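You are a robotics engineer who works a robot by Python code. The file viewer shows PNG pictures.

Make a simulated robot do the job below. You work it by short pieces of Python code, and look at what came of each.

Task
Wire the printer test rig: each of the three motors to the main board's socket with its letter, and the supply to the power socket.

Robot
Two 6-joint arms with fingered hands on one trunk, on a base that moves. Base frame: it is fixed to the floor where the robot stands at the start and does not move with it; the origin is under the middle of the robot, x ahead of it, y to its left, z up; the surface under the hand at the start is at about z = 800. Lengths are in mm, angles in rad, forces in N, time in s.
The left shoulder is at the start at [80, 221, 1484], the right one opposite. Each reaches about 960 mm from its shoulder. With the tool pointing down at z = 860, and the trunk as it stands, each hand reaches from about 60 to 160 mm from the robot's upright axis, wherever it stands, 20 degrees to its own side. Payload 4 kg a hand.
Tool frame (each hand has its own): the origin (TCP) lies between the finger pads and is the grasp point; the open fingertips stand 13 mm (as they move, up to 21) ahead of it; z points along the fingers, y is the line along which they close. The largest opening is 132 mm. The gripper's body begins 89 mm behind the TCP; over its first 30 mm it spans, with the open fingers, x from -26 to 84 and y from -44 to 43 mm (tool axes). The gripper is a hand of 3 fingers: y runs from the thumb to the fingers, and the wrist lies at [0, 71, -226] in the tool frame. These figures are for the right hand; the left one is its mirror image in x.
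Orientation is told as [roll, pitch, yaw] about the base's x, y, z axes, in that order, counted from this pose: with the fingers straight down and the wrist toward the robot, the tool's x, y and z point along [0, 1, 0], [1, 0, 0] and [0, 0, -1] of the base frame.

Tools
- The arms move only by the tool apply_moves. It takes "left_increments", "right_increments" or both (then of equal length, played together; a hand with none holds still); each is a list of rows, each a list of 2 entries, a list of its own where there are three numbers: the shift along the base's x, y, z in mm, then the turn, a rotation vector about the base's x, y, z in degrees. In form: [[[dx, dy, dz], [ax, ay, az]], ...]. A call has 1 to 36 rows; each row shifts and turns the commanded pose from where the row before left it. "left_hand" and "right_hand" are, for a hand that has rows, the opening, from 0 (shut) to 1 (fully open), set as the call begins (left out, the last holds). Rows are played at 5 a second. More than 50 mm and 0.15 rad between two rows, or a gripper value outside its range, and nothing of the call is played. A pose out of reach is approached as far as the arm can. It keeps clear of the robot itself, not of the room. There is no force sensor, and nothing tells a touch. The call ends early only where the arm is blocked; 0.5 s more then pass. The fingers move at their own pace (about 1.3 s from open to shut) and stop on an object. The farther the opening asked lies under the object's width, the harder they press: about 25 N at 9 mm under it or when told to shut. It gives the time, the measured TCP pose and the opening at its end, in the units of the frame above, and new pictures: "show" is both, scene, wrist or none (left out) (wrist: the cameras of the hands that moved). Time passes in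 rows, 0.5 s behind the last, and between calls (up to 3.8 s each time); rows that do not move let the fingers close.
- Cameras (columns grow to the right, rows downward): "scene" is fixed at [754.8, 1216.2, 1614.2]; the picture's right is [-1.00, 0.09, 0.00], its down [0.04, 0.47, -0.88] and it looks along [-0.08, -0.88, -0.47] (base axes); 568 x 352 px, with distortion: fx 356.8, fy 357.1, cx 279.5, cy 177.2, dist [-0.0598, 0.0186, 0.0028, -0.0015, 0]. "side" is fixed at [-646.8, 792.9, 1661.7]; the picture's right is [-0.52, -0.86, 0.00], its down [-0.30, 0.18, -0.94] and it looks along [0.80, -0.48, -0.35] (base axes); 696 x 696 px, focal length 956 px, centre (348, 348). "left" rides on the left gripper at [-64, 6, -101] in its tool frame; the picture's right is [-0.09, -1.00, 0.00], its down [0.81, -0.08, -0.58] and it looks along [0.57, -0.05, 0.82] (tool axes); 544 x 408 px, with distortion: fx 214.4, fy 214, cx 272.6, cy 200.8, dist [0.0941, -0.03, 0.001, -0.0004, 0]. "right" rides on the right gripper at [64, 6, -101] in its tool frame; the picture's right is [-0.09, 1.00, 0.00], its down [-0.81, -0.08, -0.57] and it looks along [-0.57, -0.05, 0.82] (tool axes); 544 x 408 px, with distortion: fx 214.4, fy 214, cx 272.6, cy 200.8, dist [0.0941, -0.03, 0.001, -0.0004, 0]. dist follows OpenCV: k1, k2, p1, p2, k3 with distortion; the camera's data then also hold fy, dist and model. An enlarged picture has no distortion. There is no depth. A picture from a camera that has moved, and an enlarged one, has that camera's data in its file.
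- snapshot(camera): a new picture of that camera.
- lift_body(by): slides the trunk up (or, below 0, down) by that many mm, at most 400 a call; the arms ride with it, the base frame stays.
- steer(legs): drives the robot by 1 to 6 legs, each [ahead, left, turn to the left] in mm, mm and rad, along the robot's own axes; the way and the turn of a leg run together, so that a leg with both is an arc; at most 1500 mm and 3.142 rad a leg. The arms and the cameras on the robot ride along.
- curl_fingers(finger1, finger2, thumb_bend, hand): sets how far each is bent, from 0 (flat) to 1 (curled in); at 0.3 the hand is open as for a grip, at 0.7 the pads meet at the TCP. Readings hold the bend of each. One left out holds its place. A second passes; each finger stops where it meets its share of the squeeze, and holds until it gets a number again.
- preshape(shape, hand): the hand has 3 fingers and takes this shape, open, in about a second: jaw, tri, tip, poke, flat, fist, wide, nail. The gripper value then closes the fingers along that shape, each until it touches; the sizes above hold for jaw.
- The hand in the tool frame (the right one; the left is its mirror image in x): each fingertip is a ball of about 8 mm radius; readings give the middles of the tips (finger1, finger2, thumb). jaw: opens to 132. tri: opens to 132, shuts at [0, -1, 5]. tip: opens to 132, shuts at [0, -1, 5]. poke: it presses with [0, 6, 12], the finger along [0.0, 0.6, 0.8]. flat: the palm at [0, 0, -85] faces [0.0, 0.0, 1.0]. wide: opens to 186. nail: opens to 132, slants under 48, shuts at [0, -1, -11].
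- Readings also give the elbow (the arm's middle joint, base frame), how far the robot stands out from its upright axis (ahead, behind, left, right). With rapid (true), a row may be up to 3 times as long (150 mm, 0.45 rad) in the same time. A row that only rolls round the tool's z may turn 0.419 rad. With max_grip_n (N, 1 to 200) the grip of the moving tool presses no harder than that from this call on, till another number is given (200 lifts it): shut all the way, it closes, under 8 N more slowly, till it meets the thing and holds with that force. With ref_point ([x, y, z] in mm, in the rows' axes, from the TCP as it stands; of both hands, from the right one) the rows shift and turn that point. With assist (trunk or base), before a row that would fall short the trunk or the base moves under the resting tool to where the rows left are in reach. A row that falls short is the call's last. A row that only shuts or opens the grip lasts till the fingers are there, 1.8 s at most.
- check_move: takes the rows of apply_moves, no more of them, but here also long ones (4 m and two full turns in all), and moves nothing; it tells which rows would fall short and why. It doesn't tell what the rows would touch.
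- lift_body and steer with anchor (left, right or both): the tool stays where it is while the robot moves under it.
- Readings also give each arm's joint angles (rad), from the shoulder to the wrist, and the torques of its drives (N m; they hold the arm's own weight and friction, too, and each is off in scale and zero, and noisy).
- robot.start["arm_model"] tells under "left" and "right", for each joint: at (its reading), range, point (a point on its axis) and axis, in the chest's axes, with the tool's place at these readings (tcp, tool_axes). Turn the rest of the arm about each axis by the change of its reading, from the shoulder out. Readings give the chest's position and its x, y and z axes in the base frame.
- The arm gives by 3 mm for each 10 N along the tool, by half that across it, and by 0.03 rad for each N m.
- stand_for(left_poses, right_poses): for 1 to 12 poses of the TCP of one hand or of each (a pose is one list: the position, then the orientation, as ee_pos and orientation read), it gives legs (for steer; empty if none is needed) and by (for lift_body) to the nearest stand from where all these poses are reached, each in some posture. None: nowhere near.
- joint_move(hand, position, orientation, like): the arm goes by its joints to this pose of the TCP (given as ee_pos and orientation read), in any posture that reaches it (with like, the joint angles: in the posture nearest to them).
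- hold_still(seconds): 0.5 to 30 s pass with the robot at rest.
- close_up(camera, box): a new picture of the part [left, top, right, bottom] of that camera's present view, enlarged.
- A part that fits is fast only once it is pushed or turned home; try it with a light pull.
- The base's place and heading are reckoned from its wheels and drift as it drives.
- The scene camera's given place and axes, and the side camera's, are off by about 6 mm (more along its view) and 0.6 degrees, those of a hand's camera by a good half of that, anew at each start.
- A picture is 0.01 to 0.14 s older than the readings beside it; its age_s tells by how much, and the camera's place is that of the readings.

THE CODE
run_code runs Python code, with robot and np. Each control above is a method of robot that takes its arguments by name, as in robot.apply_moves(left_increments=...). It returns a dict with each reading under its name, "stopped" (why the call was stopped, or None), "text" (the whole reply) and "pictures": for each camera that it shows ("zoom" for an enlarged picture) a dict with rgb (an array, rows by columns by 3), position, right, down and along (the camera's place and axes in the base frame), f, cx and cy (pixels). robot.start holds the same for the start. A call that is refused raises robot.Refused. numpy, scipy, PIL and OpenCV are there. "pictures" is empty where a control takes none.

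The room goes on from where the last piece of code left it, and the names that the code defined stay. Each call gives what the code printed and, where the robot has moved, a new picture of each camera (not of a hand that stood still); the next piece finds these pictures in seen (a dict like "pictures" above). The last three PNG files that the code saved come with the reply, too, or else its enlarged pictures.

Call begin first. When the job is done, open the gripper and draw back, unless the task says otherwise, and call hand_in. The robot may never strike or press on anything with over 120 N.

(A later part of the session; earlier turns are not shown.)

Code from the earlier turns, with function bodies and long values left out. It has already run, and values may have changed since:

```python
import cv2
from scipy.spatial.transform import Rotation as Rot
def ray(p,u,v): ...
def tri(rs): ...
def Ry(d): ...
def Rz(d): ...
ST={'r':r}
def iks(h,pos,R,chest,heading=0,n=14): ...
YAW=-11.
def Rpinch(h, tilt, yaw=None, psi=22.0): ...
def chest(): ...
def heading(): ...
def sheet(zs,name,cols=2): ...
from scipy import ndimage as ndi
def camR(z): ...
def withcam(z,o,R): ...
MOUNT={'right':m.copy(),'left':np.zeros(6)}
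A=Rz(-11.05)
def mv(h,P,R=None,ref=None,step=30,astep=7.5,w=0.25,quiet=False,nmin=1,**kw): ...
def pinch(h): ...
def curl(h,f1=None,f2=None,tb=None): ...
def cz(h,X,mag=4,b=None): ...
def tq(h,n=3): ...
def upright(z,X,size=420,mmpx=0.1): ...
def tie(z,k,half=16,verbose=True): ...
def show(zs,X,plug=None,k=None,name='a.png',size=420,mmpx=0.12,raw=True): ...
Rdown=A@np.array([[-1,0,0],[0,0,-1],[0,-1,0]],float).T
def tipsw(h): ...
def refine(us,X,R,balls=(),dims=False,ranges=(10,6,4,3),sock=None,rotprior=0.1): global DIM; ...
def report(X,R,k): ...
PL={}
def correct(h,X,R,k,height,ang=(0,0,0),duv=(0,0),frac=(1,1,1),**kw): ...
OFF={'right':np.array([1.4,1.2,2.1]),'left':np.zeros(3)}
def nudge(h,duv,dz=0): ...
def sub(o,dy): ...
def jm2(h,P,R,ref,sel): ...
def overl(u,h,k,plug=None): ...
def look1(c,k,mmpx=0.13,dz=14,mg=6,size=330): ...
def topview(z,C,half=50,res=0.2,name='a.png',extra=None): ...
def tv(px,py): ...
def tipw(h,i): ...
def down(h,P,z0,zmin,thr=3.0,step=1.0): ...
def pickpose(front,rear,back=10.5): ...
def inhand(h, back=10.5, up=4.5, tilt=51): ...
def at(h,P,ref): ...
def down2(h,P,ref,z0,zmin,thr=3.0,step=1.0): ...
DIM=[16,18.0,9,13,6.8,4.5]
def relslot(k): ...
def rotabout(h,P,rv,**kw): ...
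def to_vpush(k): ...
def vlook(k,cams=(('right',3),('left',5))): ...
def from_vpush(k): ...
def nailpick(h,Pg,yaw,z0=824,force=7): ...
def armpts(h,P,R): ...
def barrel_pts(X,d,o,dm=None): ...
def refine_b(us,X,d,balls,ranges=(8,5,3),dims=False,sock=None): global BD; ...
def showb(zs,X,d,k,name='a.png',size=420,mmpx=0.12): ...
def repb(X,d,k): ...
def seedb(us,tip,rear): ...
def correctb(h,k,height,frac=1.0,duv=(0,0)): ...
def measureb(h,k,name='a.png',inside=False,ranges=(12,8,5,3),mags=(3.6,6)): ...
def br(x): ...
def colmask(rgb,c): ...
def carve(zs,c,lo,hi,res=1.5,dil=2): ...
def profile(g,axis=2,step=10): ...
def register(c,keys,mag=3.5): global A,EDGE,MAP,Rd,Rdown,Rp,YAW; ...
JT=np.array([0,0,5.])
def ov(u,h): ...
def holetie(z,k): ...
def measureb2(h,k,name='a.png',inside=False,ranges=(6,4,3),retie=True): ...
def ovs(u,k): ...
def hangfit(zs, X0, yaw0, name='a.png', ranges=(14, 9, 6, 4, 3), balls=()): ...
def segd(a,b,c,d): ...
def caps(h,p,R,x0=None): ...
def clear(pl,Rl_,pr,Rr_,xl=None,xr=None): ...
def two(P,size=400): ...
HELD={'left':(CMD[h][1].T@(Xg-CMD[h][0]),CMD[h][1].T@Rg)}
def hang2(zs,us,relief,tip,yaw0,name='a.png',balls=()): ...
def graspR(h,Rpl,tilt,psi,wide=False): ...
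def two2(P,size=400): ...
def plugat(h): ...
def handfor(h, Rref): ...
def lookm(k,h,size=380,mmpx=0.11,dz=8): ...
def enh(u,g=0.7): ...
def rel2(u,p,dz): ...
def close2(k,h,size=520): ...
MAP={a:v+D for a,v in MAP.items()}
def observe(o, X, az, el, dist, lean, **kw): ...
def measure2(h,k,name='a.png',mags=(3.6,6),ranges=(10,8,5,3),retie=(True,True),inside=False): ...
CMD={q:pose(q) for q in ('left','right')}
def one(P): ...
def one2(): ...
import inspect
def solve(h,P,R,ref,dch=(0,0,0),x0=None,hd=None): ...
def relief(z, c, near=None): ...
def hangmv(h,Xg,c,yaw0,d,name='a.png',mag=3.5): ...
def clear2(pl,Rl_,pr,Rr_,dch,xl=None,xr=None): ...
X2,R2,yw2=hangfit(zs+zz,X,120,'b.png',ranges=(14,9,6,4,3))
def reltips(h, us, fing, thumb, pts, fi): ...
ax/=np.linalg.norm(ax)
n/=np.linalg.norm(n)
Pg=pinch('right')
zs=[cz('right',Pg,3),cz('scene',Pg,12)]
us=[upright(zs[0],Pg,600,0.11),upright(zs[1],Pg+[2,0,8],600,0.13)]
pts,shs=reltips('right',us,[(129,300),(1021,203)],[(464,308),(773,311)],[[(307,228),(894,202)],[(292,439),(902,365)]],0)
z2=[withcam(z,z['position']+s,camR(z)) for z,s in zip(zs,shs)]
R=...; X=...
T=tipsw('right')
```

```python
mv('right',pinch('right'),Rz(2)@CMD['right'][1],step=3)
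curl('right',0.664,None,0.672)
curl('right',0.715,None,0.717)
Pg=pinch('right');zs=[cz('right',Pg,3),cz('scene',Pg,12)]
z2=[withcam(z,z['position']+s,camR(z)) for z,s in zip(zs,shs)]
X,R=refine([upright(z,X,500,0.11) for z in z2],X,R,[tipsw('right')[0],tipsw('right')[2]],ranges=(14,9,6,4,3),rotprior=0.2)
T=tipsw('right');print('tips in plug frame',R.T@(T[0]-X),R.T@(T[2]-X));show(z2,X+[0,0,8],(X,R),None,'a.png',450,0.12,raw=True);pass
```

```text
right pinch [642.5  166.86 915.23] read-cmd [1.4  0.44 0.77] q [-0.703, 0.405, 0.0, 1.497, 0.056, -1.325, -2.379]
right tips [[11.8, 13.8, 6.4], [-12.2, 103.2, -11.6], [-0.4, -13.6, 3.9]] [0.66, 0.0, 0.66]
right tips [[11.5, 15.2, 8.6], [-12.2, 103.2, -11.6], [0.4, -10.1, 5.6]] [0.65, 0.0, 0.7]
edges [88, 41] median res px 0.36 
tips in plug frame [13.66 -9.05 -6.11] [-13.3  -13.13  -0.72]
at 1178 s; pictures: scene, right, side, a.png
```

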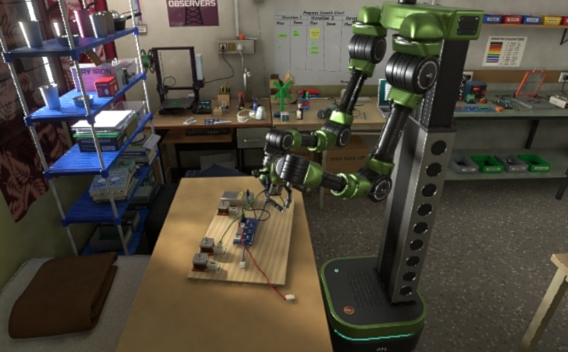

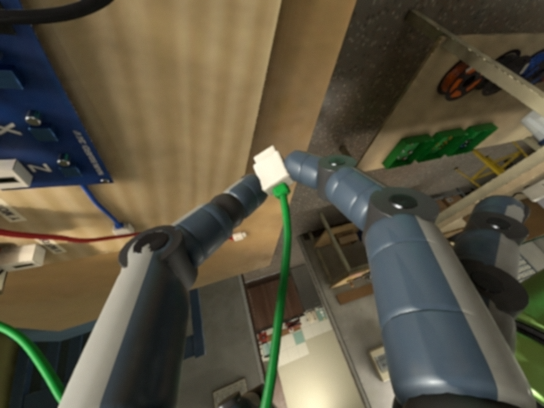

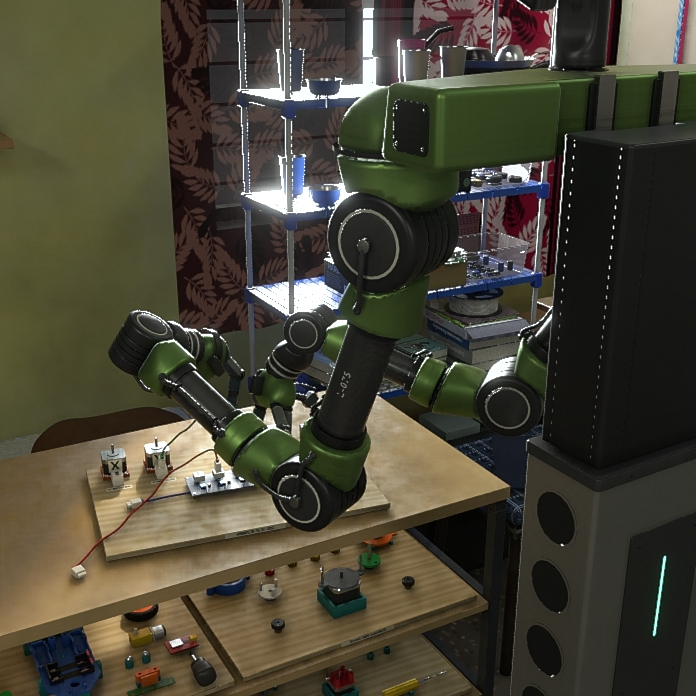

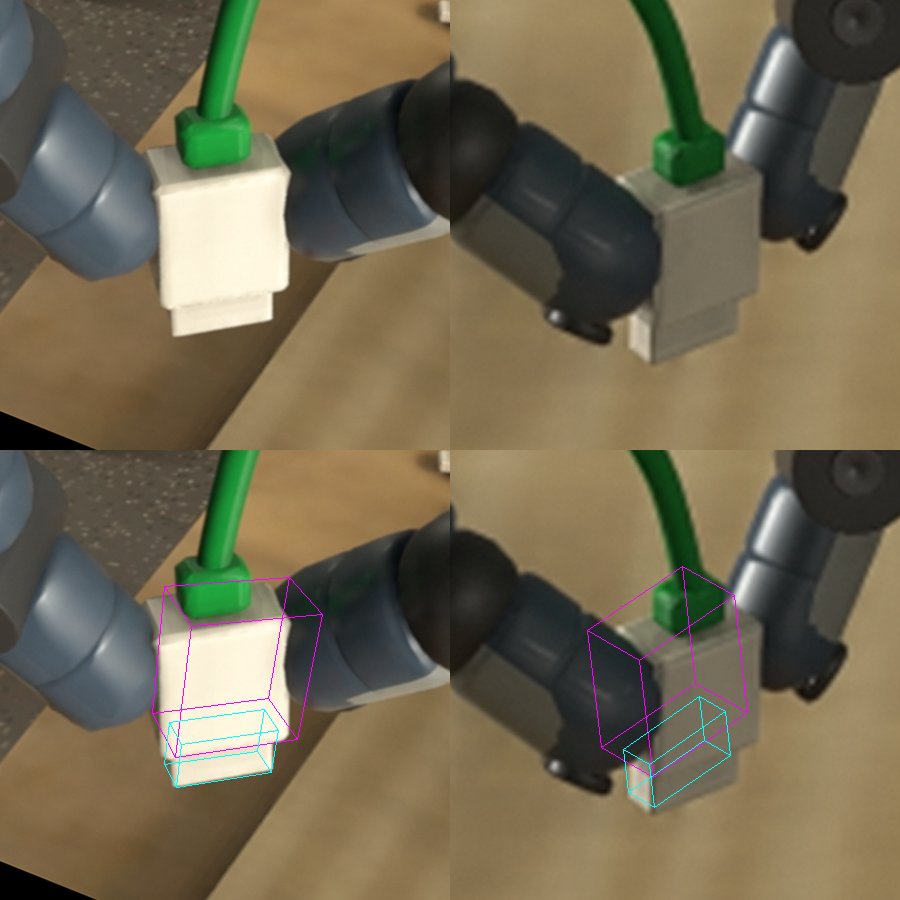

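```python
us=[upright(z,X+[0,0,8],450,0.12) for z in z2]
def fit2(us,zs,rel,tip,Rprev,h,fi,name='a.png'):
    W=us[0]['rgb'].shape[1]
    T0,e=tri([ray(u,p[0]-i*W,p[1]) for i,(u,p) in enumerate(zip(us,rel))]);B,e2=tri([ray(u,p[0]-i*W,p[1]) for i,(u,p) in enumerate(zip(us,tip))])
    ax=(B-T0)/np.linalg.norm(B-T0);print(e,e2,np.linalg.norm(B-T0),ax)
    R=Rot.from_rotvec(np.cross(Rprev[:,1],ax)).as_matrix()@Rprev;X=T0+ax*21
    T=tipsw(h)
    X,R=refine([upright(z,X,500,0.11) for z in zs],X,R,[T[fi],T[2]],ranges=(7,5,4,3),rotprior=0.2)
    print('tips in plug frame',R.T@(T[fi]-X),R.T@(T[2]-X));show(zs,X+[0,0,8],(X,R),None,name,450,0.12,raw=False);return X,R
X,R=fit2(us,z2,[(214,136),(689,157)],[(221,321),(684,339)],R2,'right',0)
robot.hold_still(seconds=4)
zs=[cz('right',Pg,3),cz('scene',Pg,12)]
z2=[withcam(z,z['position']+s,camR(z)) for z,s in zip(zs,shs)];show(z2,X+[0,0,8],(X,R),None,'b.png',450,0.12,raw=False)
p,Rc=CMD['right'];HELD['right']=(Rc.T@(X-p),Rc.T@R);print(HELD['right'])
```

```text
[0.17, 0.17] [0.2, 0.2] 27.075331699884472 [ 0.03 -0.05 -1.  ]
edges [112, 96] median res px 0.42 
tips in plug frame [ 12.54 -12.59  -2.15] [-15.24 -12.45  -1.18]
(array([13.2 , -0.47, 17.09]), array([[ 0.43,  0.43,  0.8 ],
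       [ 0.9 , -0.29, -0.33],
       [ 0.09,  0.86, -0.51]]))
at 1182 s; pictures: scene, side, a.png, b.png
```

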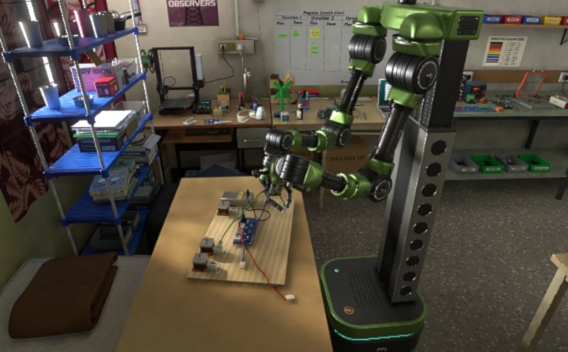

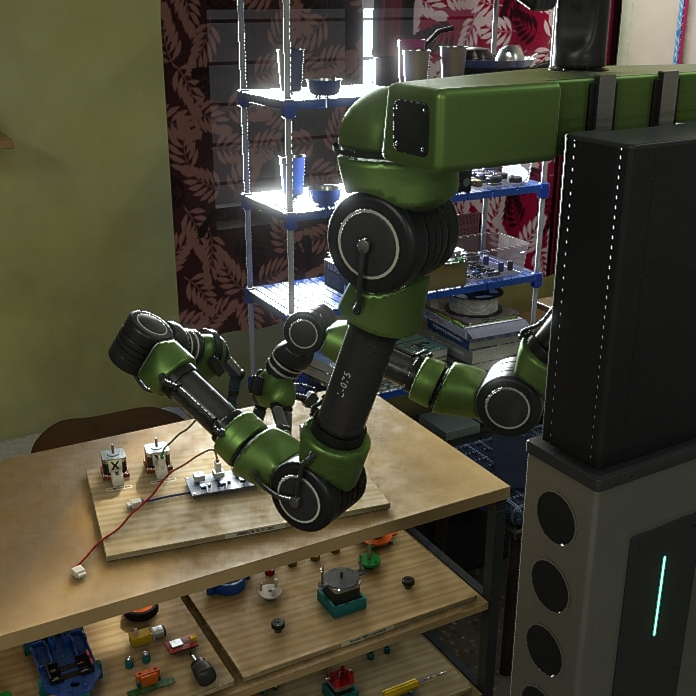

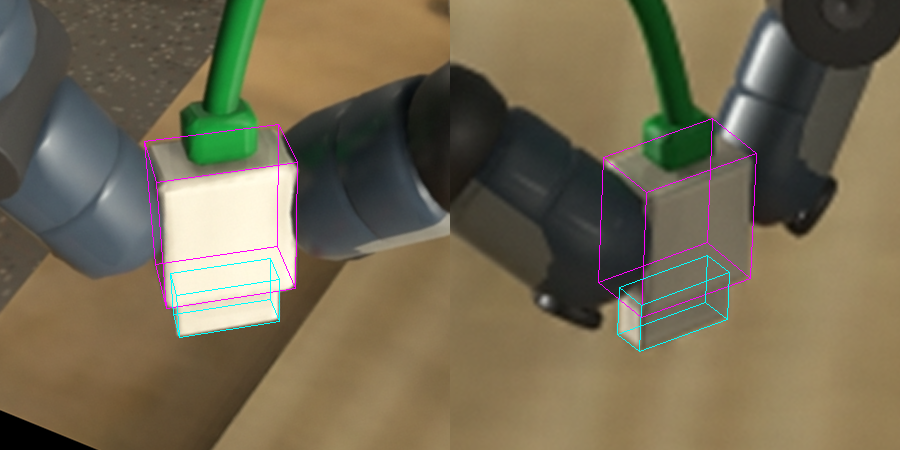

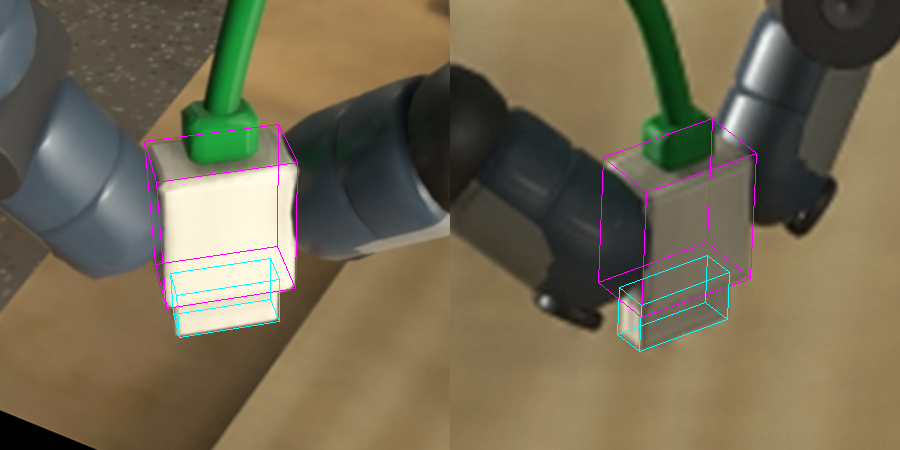

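```python
Rl=CMD['left'][1]
mv('left',CMD['left'][0]+Rl@JT+[12,8,-14],ref=JT,step=6)
curl('left',0.5,0.5,0.6)
mv('left',CMD['left'][0]+Rl@JT+Rl@[0,6,-45],ref=JT,step=10)
zl=cz('left',np.array([700,200,980.]),1.2);sheet([zl,cz('scene',np.array([720,200,950.]),5),cz('right',pinch('right'),1.5)],'a.png',3)
```

```text
left pinch [699.63 205.96 992.82] read-cmd [-0.61  0.3  -1.04] q [0.463, 0.216, 0.0, 1.833, 1.328, -1.866, 1.857]
left tips [[-12.1, 11.3, 5.2], [11.7, 11.4, 4.1], [0.6, -10.0, 2.4]] [0.69, 0.68, 0.68]
left pinch [ 688.51  231.72 1028.56] read-cmd [-0.71 -0.33  0.24] q [0.527, 0.26, 0.0, 1.885, 1.388, -1.939, 1.943]
at 1187 s; pictures: scene, left, side, a.png
```

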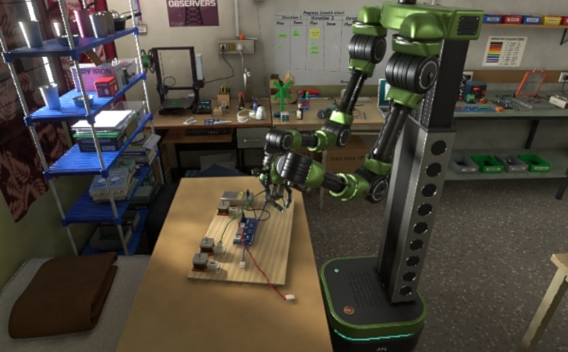

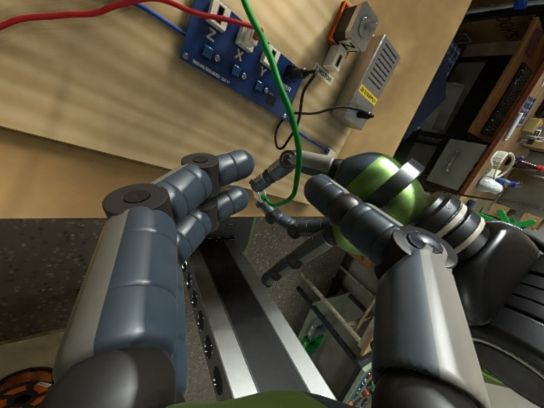

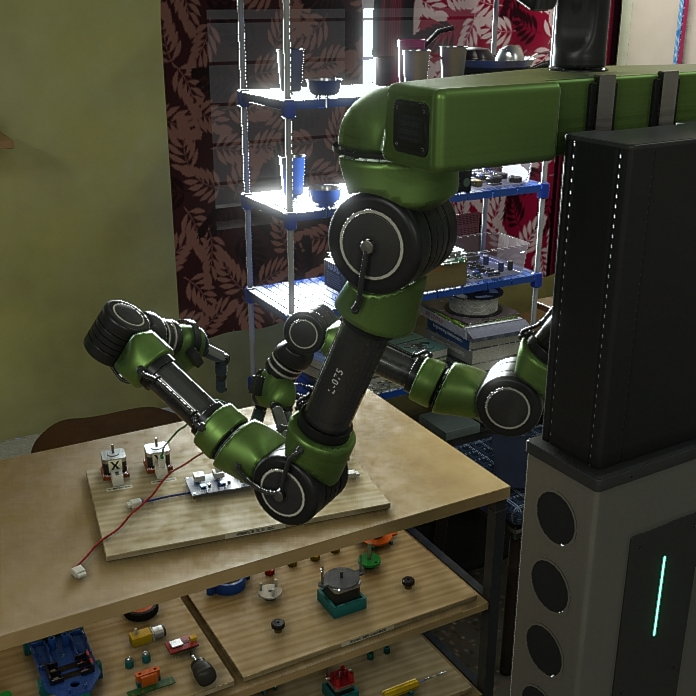

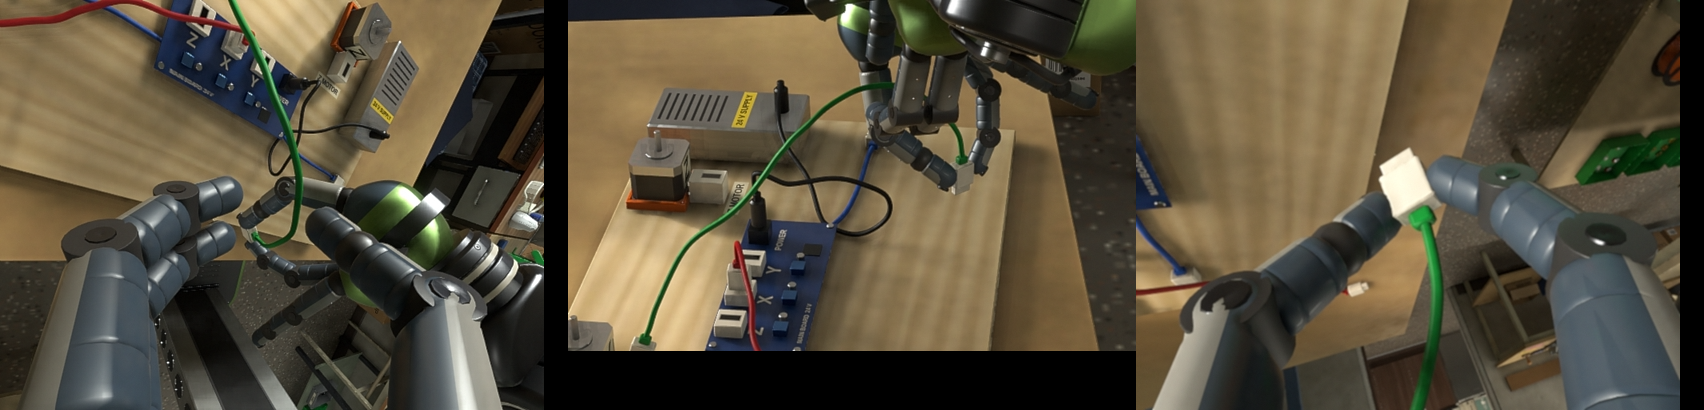

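```python
mv('left',[720,330,1060],ref=JT,step=25,max_grip_n=200)
po,Ro=observe('left',MAP['bY'],125,41,290,27);print(po,iks('left',po,Ro,chest(),heading()))
Ri=handfor('right',Rpinch('right',-30,YAW,-23.5));pi=MAP['bY']-Ri@HELD['right'][0];print(iks('right',pi,Ri,chest(),heading()))
print(Ri, Rot.from_matrix(Ri@Rpinch('right',-30,YAW,-23.5).T).as_rotvec(degrees=True))
print([ (pi+Ri@np.array(t)) for t in ST['r']['right_fingertips']])
```

```text
resync left [ -5.19 -30.7  -10.2 ] [-0.42 -0.31  0.5 ]
left pinch [ 709.03  297.9  1049.35] read-cmd [ -5.19 -30.7  -10.2 ] q [0.627, 0.405, 0.0, 1.735, 1.436, -2.011, 1.92]
[731.84 241.01 962.69] [array([ 0.28,  0.09,  2.01,  0.12, -1.29, -2.61])]
[array([-0.58,  0.64,  0.89, -0.26, -1.03, -1.72])]
[[-0.58 -0.82  0.01]
 [-0.7   0.49  0.52]
 [-0.43  0.29 -0.86]] [1.79 5.48 0.93]
[array([780.9 , 148.37, 845.21]), array([722.46, 197.96, 898.49]), array([807.96, 142.04, 845.06])]
at 1188 s; pictures: scene, left, side
```

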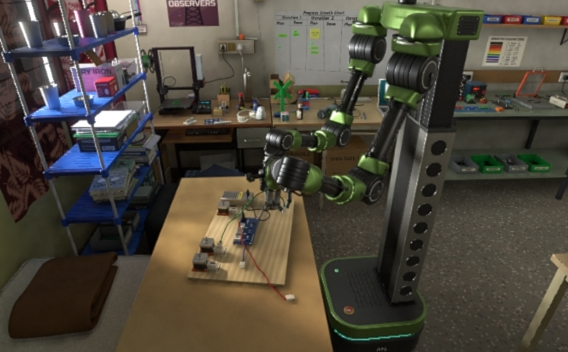

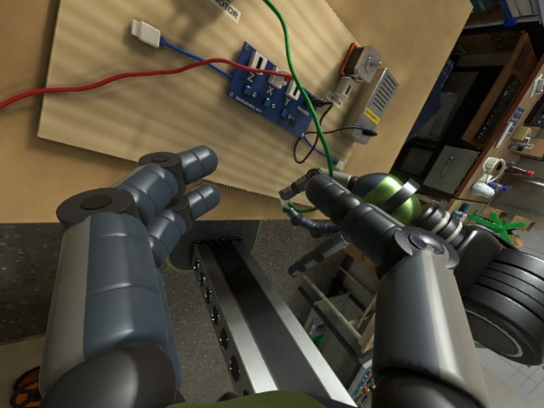

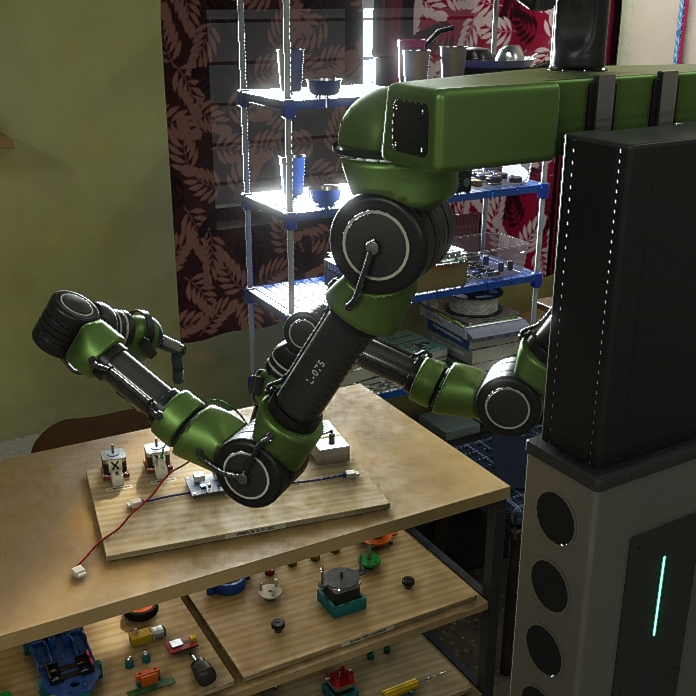

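```python
R_=Rpinch('left',10,-40,0);print(solve('left',[760,430,1040],R_,JT))
mv('left',[760,430,1040],R_,ref=JT,step=25)
r=jm2('left',[780,450,1030],Ro,JT,lambda x:x[4]<0 and x[5]<0);print(r['left_joint angles'],r['stopped'])
sheet([cz('right',pinch('right'),3),cz('scene',np.array([720,200,950.]),4)],'a.png')
```

```text
[ 0.56  0.51  1.72  0.62 -1.78  2.11]
left pinch [ 755.75  425.6  1039.4 ] read-cmd [-1.64  0.67  0.58] q [0.557, 0.508, 0.0, 1.749, 0.62, -1.794, 2.117]
left None [778.8, 452.3, 1034.9] [0.658, 0.499, 0.0, 1.658, 0.384, -1.424, -2.913]
[0.658, 0.499, 0.0, 1.658, 0.384, -1.424, -2.913] None
at 1196 s; pictures: scene, left, side, a.png
```

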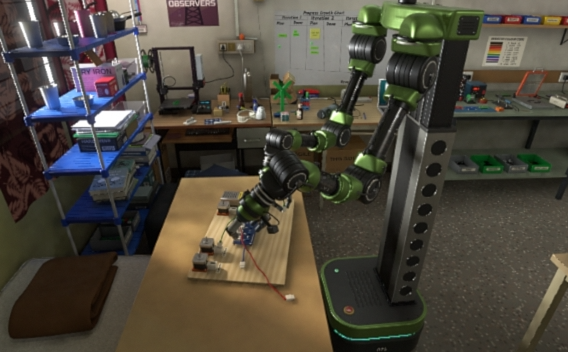

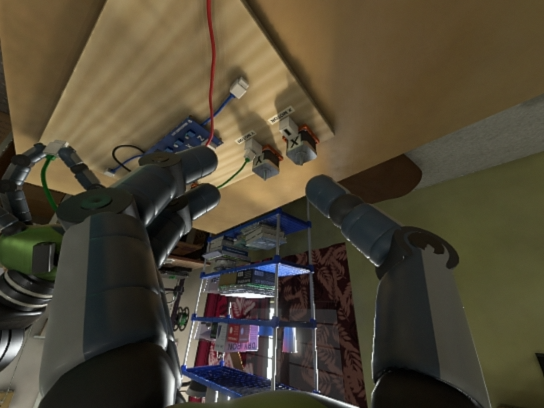

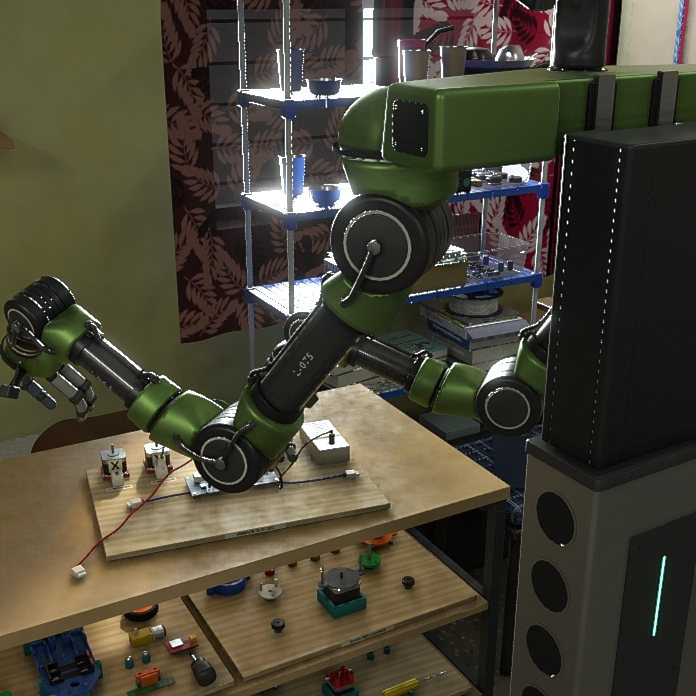

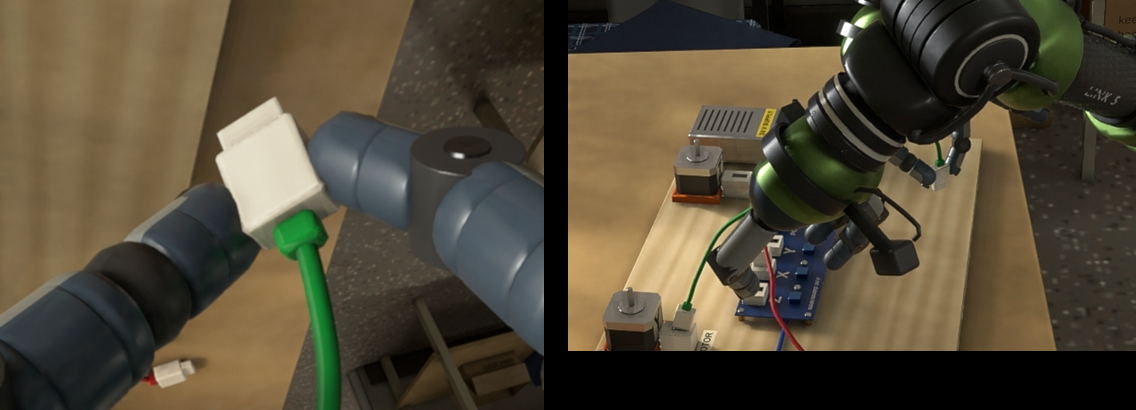

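```python
h='right';k='bY';OFF['right']=np.zeros(3)
hr=HELD['right'][0]
Rmid=Rot.from_rotvec(Rot.from_matrix(Ri@CMD[h][1].T).as_rotvec()*0.5).as_matrix()@CMD[h][1]
mv(h,[715,150,910],Rmid,ref=hr,step=7,astep=2)
mv(h,MAP[k]+[0,0,50],Ri,ref=hr,step=7,astep=2)
po,Ro=observe('left',MAP['bY'],122,41,300,27)
print(clear(po,Ro,*CMD['right']),clear(po,Ro,pi,Ri)[0])
sheet([cz('right',pinch('right'),1.5),cz('scene',np.array([780,200,920.]),5),cz('side',np.array([780,200,920.]),5)['rgb'][::2,::2]],'a.png',3)
```

```text
right pinch [718.56 150.31 923.68] read-cmd [-0.34  0.14 -0.76] q [-0.63, 0.489, 0.0, 1.389, -0.082, -1.307, -2.112]
right pinch [796.41 143.18 896.37] read-cmd [-0.3   2.09 -0.2 ] q [-0.588, 0.616, 0.0, 1.096, -0.244, -1.196, -1.766]
([(66, 'tip', 'fing'), (75, 'fing', 'fing')], [0.32, 0.11, 2.0, 0.19, -1.32, -2.69], [-0.58, 0.63, 1.07, -0.24, -1.18, -1.76]) [(91, 'tip', 'fing'), (101, 'fing', 'fing')]
at 1202 s; pictures: scene, right, side, a.png
```

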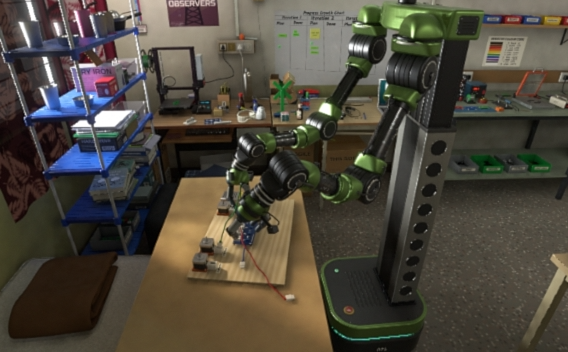

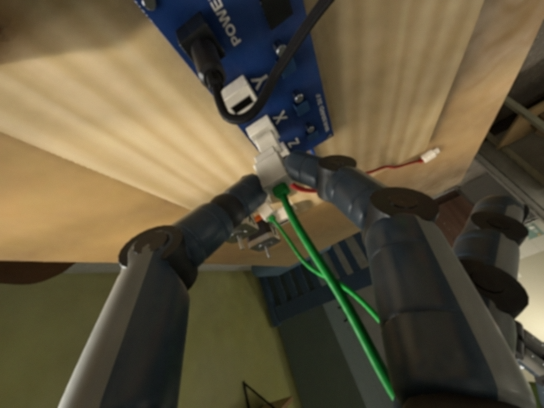

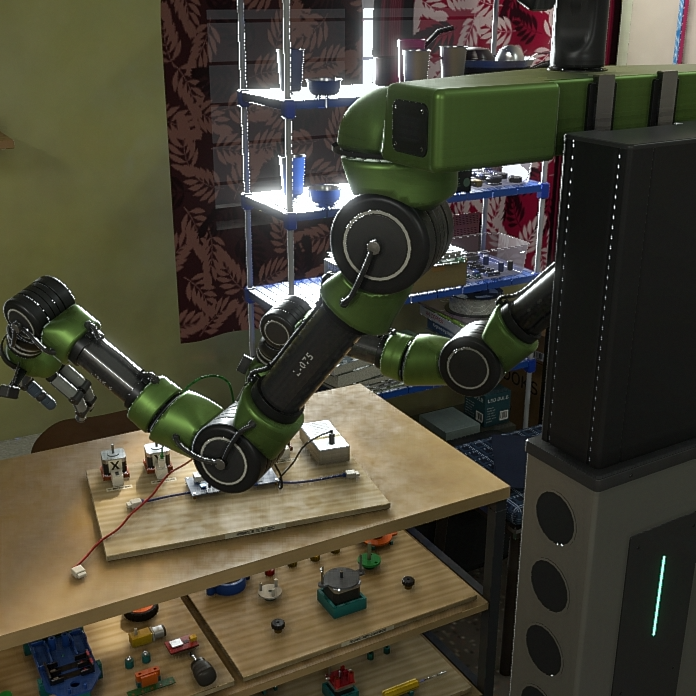

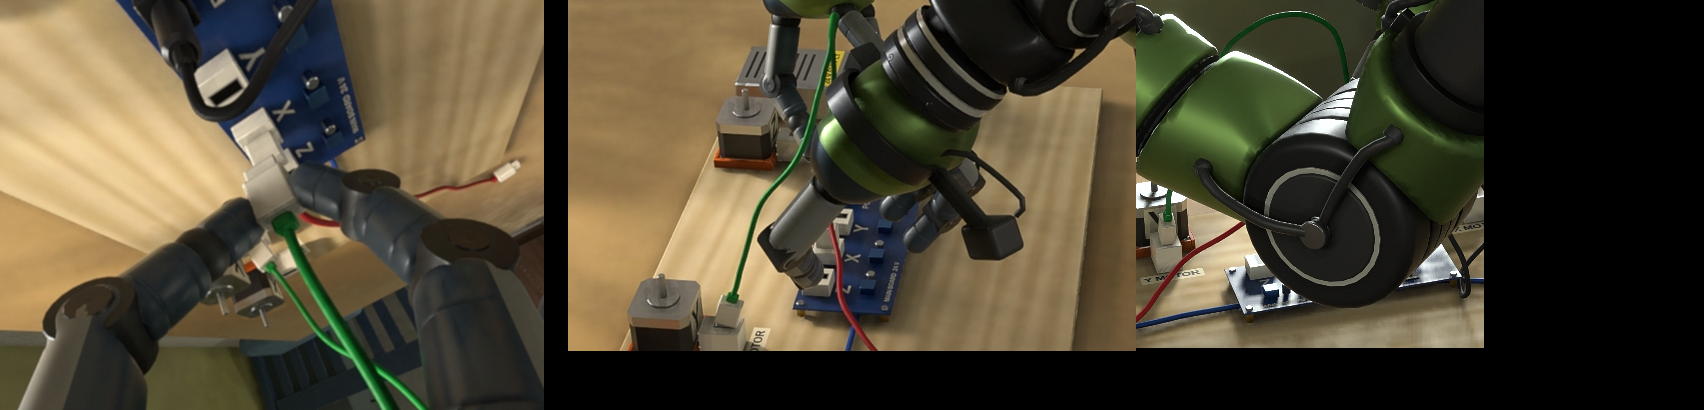

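```python
mv('left',po,Ro,ref=[0,0,0],step=25)
mv(h,MAP[k]+[0,0,24],Ri,ref=hr,step=5)
SH={'left':np.zeros(3),'right':np.zeros(3)}
zs=[cz('right',MAP[k]+[0,0,15],3),cz('left',MAP[k]+[0,0,15],6)]
us=[upright(z,MAP[k]+[0,0,18],600,0.13) for z in zs];sheet([enh(u,0.8) for u in us],'a.png')
```

```text
left pinch [736.68 243.96 967.65] read-cmd [-1.21 -0.67 -0.55] q [0.316, 0.103, 0.0, 2.025, 0.178, -1.323, -2.683]
right pinch [796.46 142.83 870.19] read-cmd [-0.1   0.69 -0.9 ] q [-0.586, 0.618, 0.0, 1.014, -0.253, -1.119, -1.747]
at 1206 s; pictures: scene, right, left, side, a.png
```

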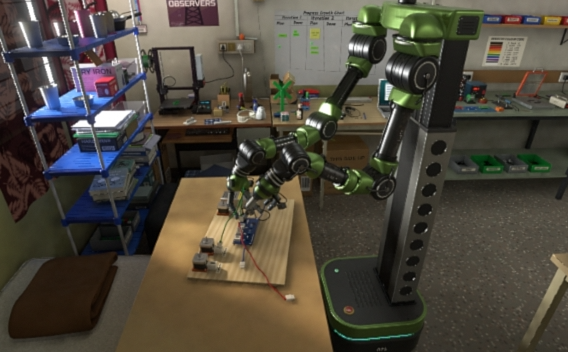

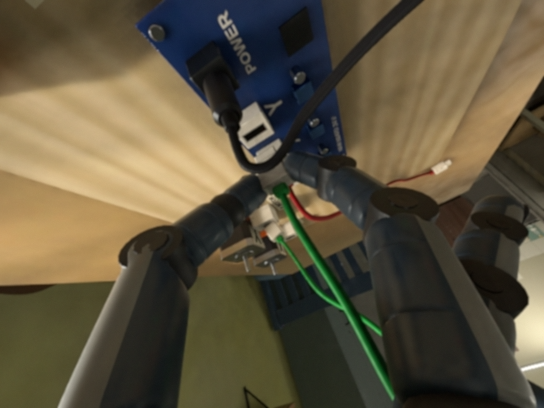

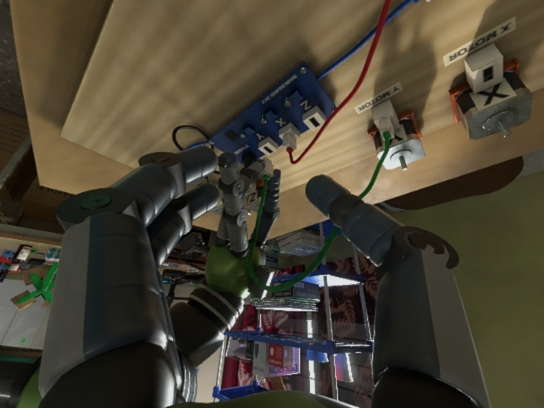

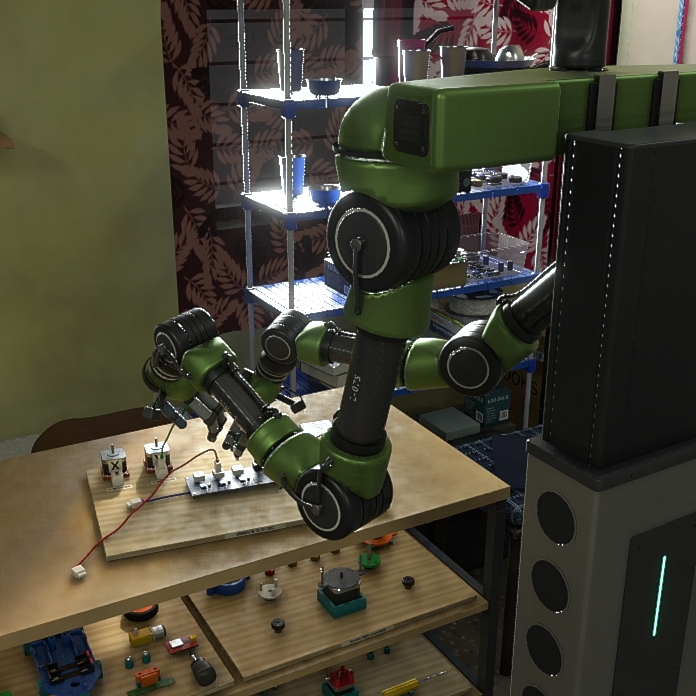

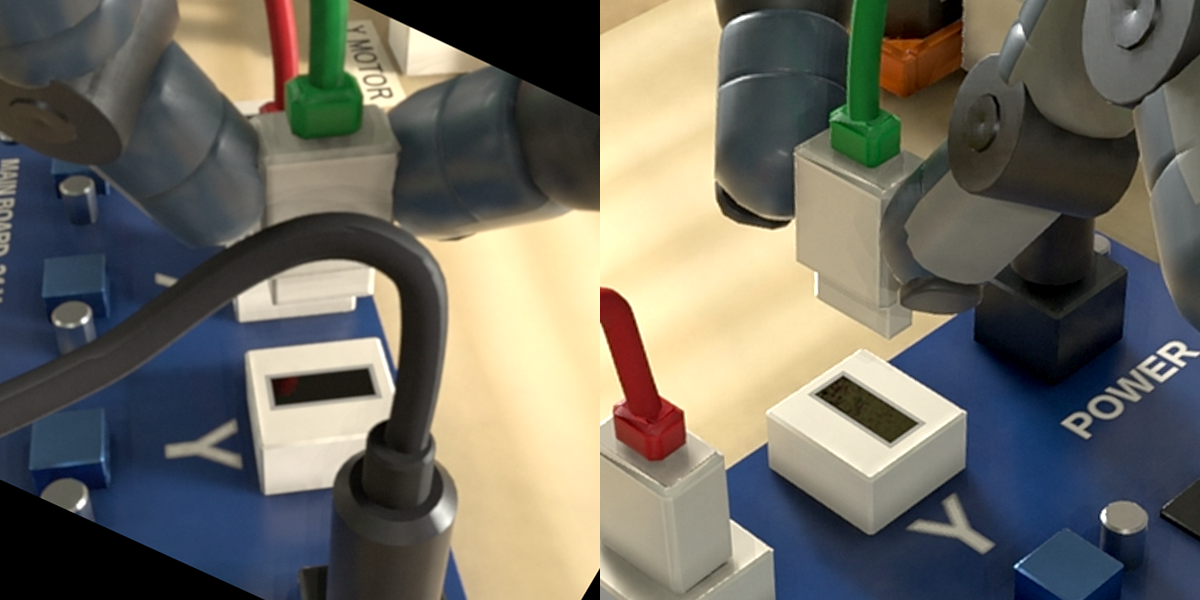

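```python
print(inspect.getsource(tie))
for c,z in zip(('right','left'),zs): SH[c]=tie(z,k,half=18)['position']-z['position']
print(SH)
z2=[withcam(z,z['position']+SH[c],camR(z)) for c,z in zip(('right','left'),zs)]
us2=[dict(u,position=u['position']+SH[c]) for c,u in zip(('right','left'),us)]
X,R=fit2(us2,z2,[(324,104),(866,136)],[(319,295),(864,309)],plugat(h)[1],'right',0,'b.png')
report(X,R,k);PL['X'],PL['R']=X,R
show(z2,MAP[k]+[0,0,14],(X,R),k,'a.png',520,0.11,raw=False);pass
```

```text
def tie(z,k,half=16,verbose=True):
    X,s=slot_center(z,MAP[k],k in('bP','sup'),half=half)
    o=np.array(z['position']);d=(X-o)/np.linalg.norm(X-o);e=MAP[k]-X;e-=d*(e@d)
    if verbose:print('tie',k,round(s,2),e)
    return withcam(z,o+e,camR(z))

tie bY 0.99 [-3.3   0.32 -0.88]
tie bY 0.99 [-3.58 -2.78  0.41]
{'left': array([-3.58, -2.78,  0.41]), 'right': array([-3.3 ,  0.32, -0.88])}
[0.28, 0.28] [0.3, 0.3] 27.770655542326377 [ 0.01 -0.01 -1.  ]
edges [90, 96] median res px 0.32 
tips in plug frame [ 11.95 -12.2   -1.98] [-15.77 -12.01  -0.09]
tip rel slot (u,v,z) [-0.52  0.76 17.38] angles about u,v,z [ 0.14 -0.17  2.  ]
at 1206 s; pictures: b.png, a.png
```

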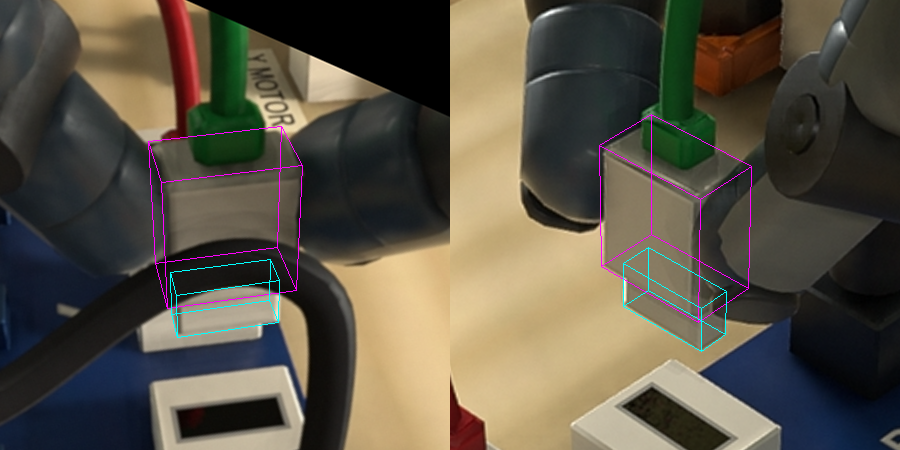

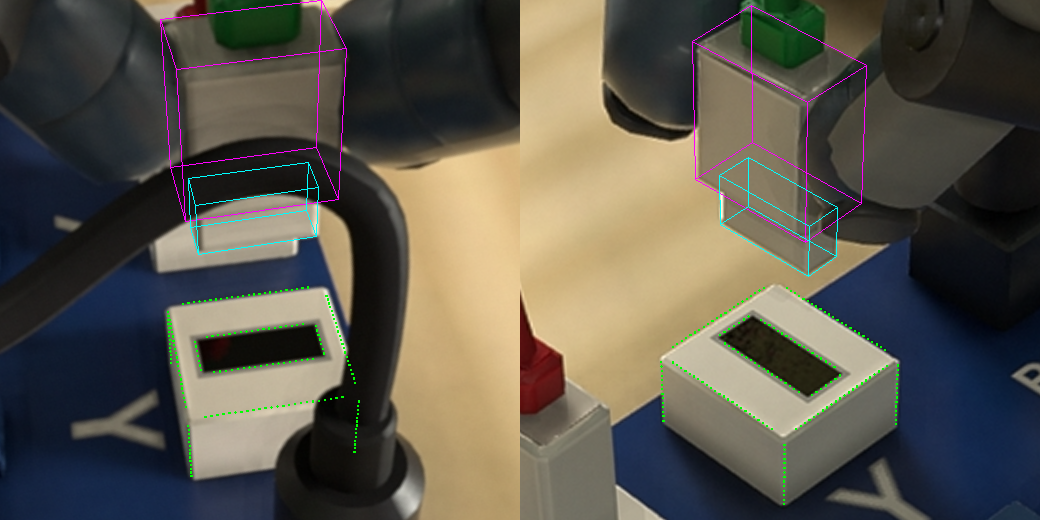

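```python
OFF[h]=SH['right'].copy()
def measure3(h,k,fi,name='a.png',mags=(3.6,6),ranges=(8,6,4,3),retie=(True,True),inside=False):
    o='left' if h=='right' else 'right';zs=[];X,R=PL['X'],PL['R']
    for c,mg,rt in zip((h,o),mags,retie):
        z=cz(c,MAP[k]+[0,0,8],mg)
        if rt: SH[c]=tie(z,k,half=18)['position']-z['position']
        zs.append(withcam(z,z['position']+SH[c],camR(z)))
    PL['zs']=zs;T=tipsw(h)
    X,R=refine([upright(z,X,500,0.11) for z in zs],X,R,[T[fi]+OFF[h],T[2]+OFF[h]],ranges=ranges,sock=MAP[k][2] if inside else None);report(X,R,k);PL['X'],PL['R']=X,R
    PL['us']=show(zs,X,(X,R),k,size=420,mmpx=0.11,raw=True,name=name);return X,R
correct(h,X,R,k,6.5);robot.hold_still(seconds=0.7)
X,R=measure3(h,k,0)
```

```text
right pinch [796.83 141.99 859.31] read-cmd [-1.53  0.16 -0.38] q [-0.592, 0.616, 0.0, 0.99, -0.274, -1.105, -1.696]
tie bY 0.97 [-0.97 -0.31 -0.72]
tie bY 0.97 [-3.65 -2.79  0.37]
edges [79, 89] median res px 0.53 
tip rel slot (u,v,z) [0.03 0.81 6.93] angles about u,v,z [ 1.69 -0.7  -3.69]
at 1208 s; pictures: scene, right, side, a.png
```

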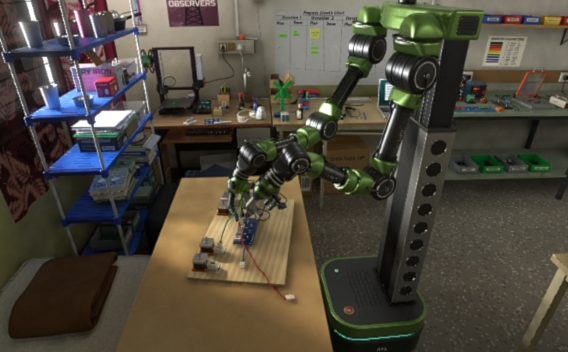

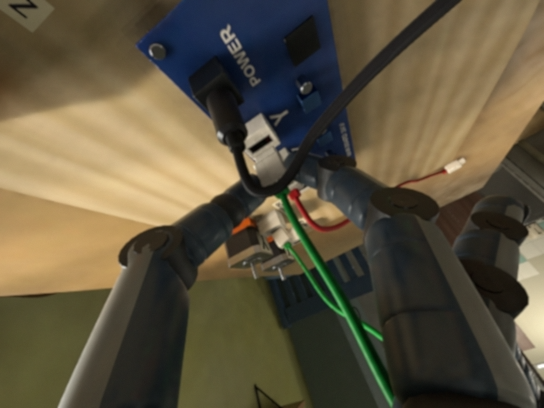

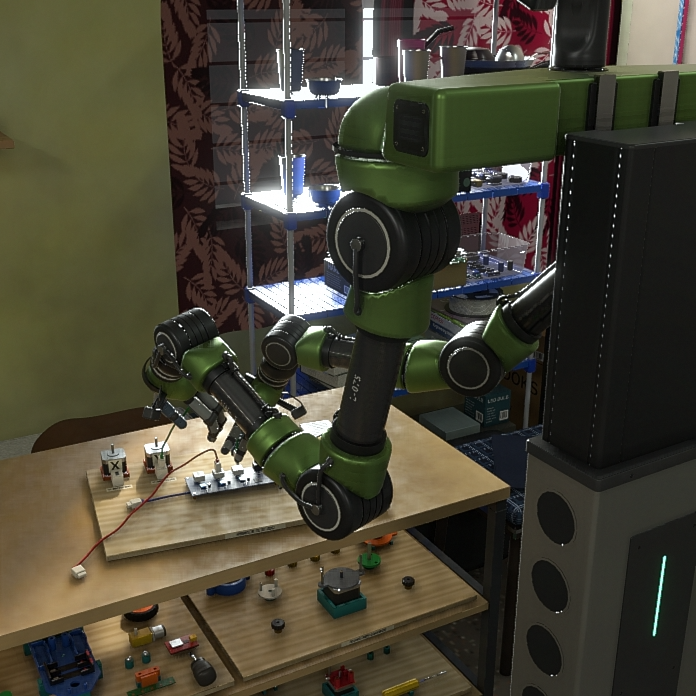

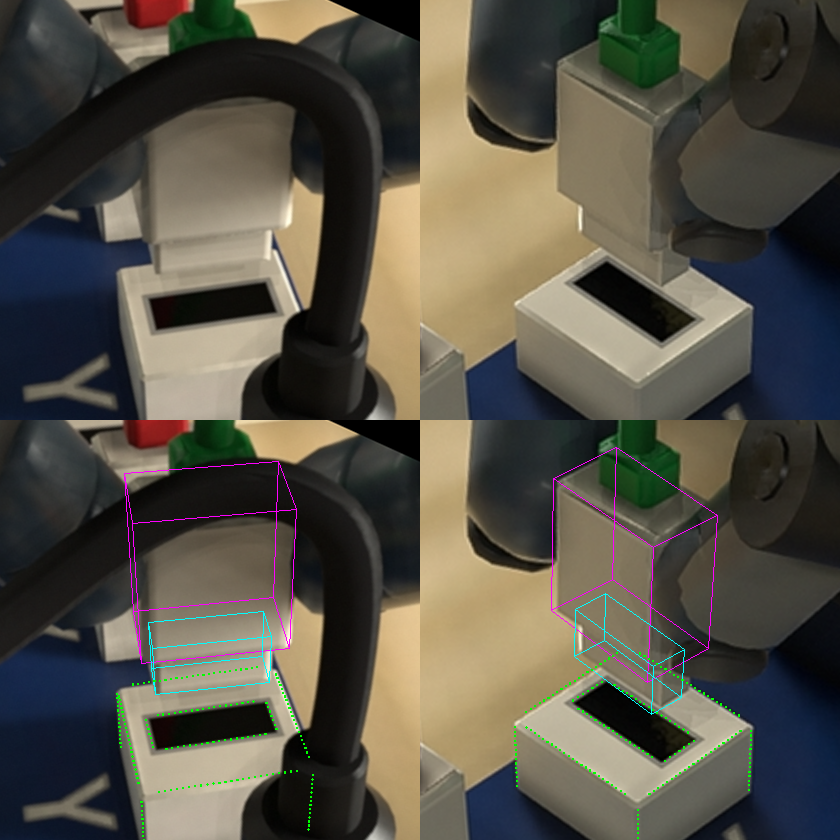

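```python
def unblack(u,th=75):
    x=u['rgb'];m=(x.max(2)<th)&(x.max(2).astype(int)-x.min(2)<14);m=ndi.binary_opening(m,iterations=12);m=ndi.binary_dilation(m,iterations=7)
    y=cv2.inpaint(x,m.astype(np.uint8),5,cv2.INPAINT_TELEA);b=cv2.GaussianBlur(y,(0,0),9);w=cv2.GaussianBlur(m.astype(np.float32),(0,0),2)[...,None]
    return dict(u,rgb=(y*(1-w)+b*w).astype(np.uint8))
zs=PL['zs'];us=PL['us']
B,e=tri([ray(us[0],213,263),ray(us[1],(582+689)/2-420,(233+268)/2)]);print(A.T@(B-MAP[k]),e)
R=Rdown if (R[:,0]@Rdown[:,0])>0 else Rdown@Ry(180);X=B-R[:,1]*DIM[4];T=tipsw(h)
uu=[upright(z,X,500,0.11) for z in zs];uu[0]=unblack(uu[0])
X,R=refine(uu,X,R,[T[0]+OFF[h],T[2]+OFF[h]],ranges=(6,4,3,3),rotprior=0.03);report(X,R,k);PL['X'],PL['R']=X,R
show(zs,X,(X,R),k,size=600,mmpx=0.07,raw=True,name='a.png');pass
```

```text
[ 0.13 -0.58  6.96] [0.04, 0.04]
edges [77, 89] median res px 0.39 
tip rel slot (u,v,z) [-0.19 -0.3   6.87] angles about u,v,z [0.76 0.96 2.58]
at 1208 s; pictures: a.png
```

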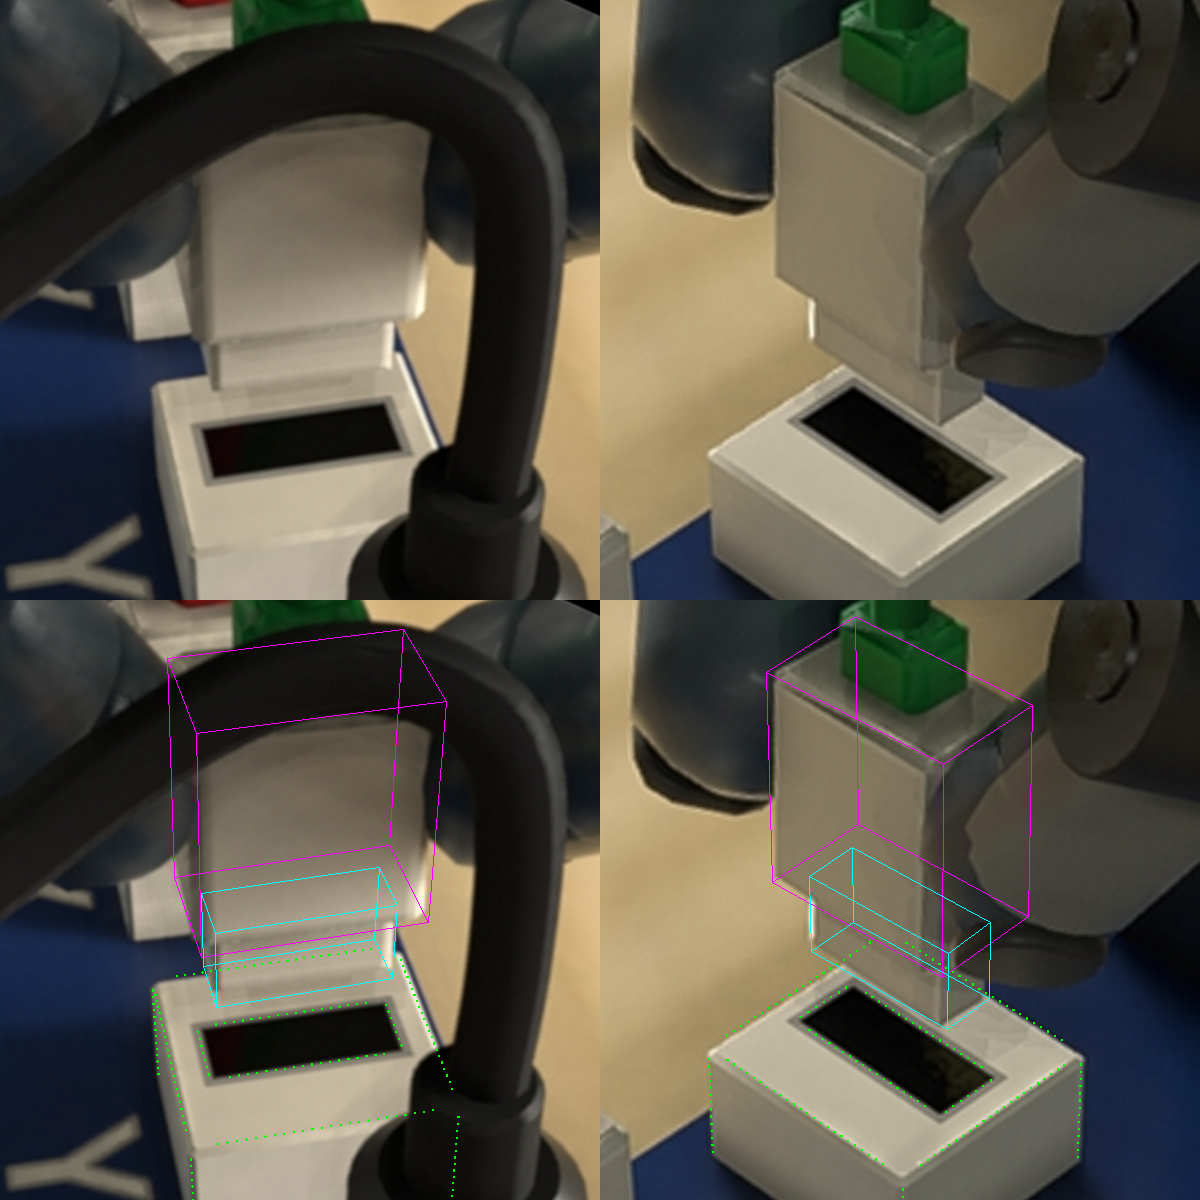

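```python
PL['t0']=tq(h,2)
nudge(h,(0.1,0.15),-3);nudge(h,(0,0),-2.7)
cs=close2(k,h,600);sheet([enh(u,0.9) for u in cs],'a.png')
```

```text
nudge (0.1, 0.15) -3 read-cmd [-0.94  0.35  0.22] F [-1.27 -1.21  1.58]
nudge (0, 0) -2.7 read-cmd [0.21 0.76 0.12] F [ 0.7   0.09 -0.25]
at 1210 s; pictures: scene, right, side, a.png
```

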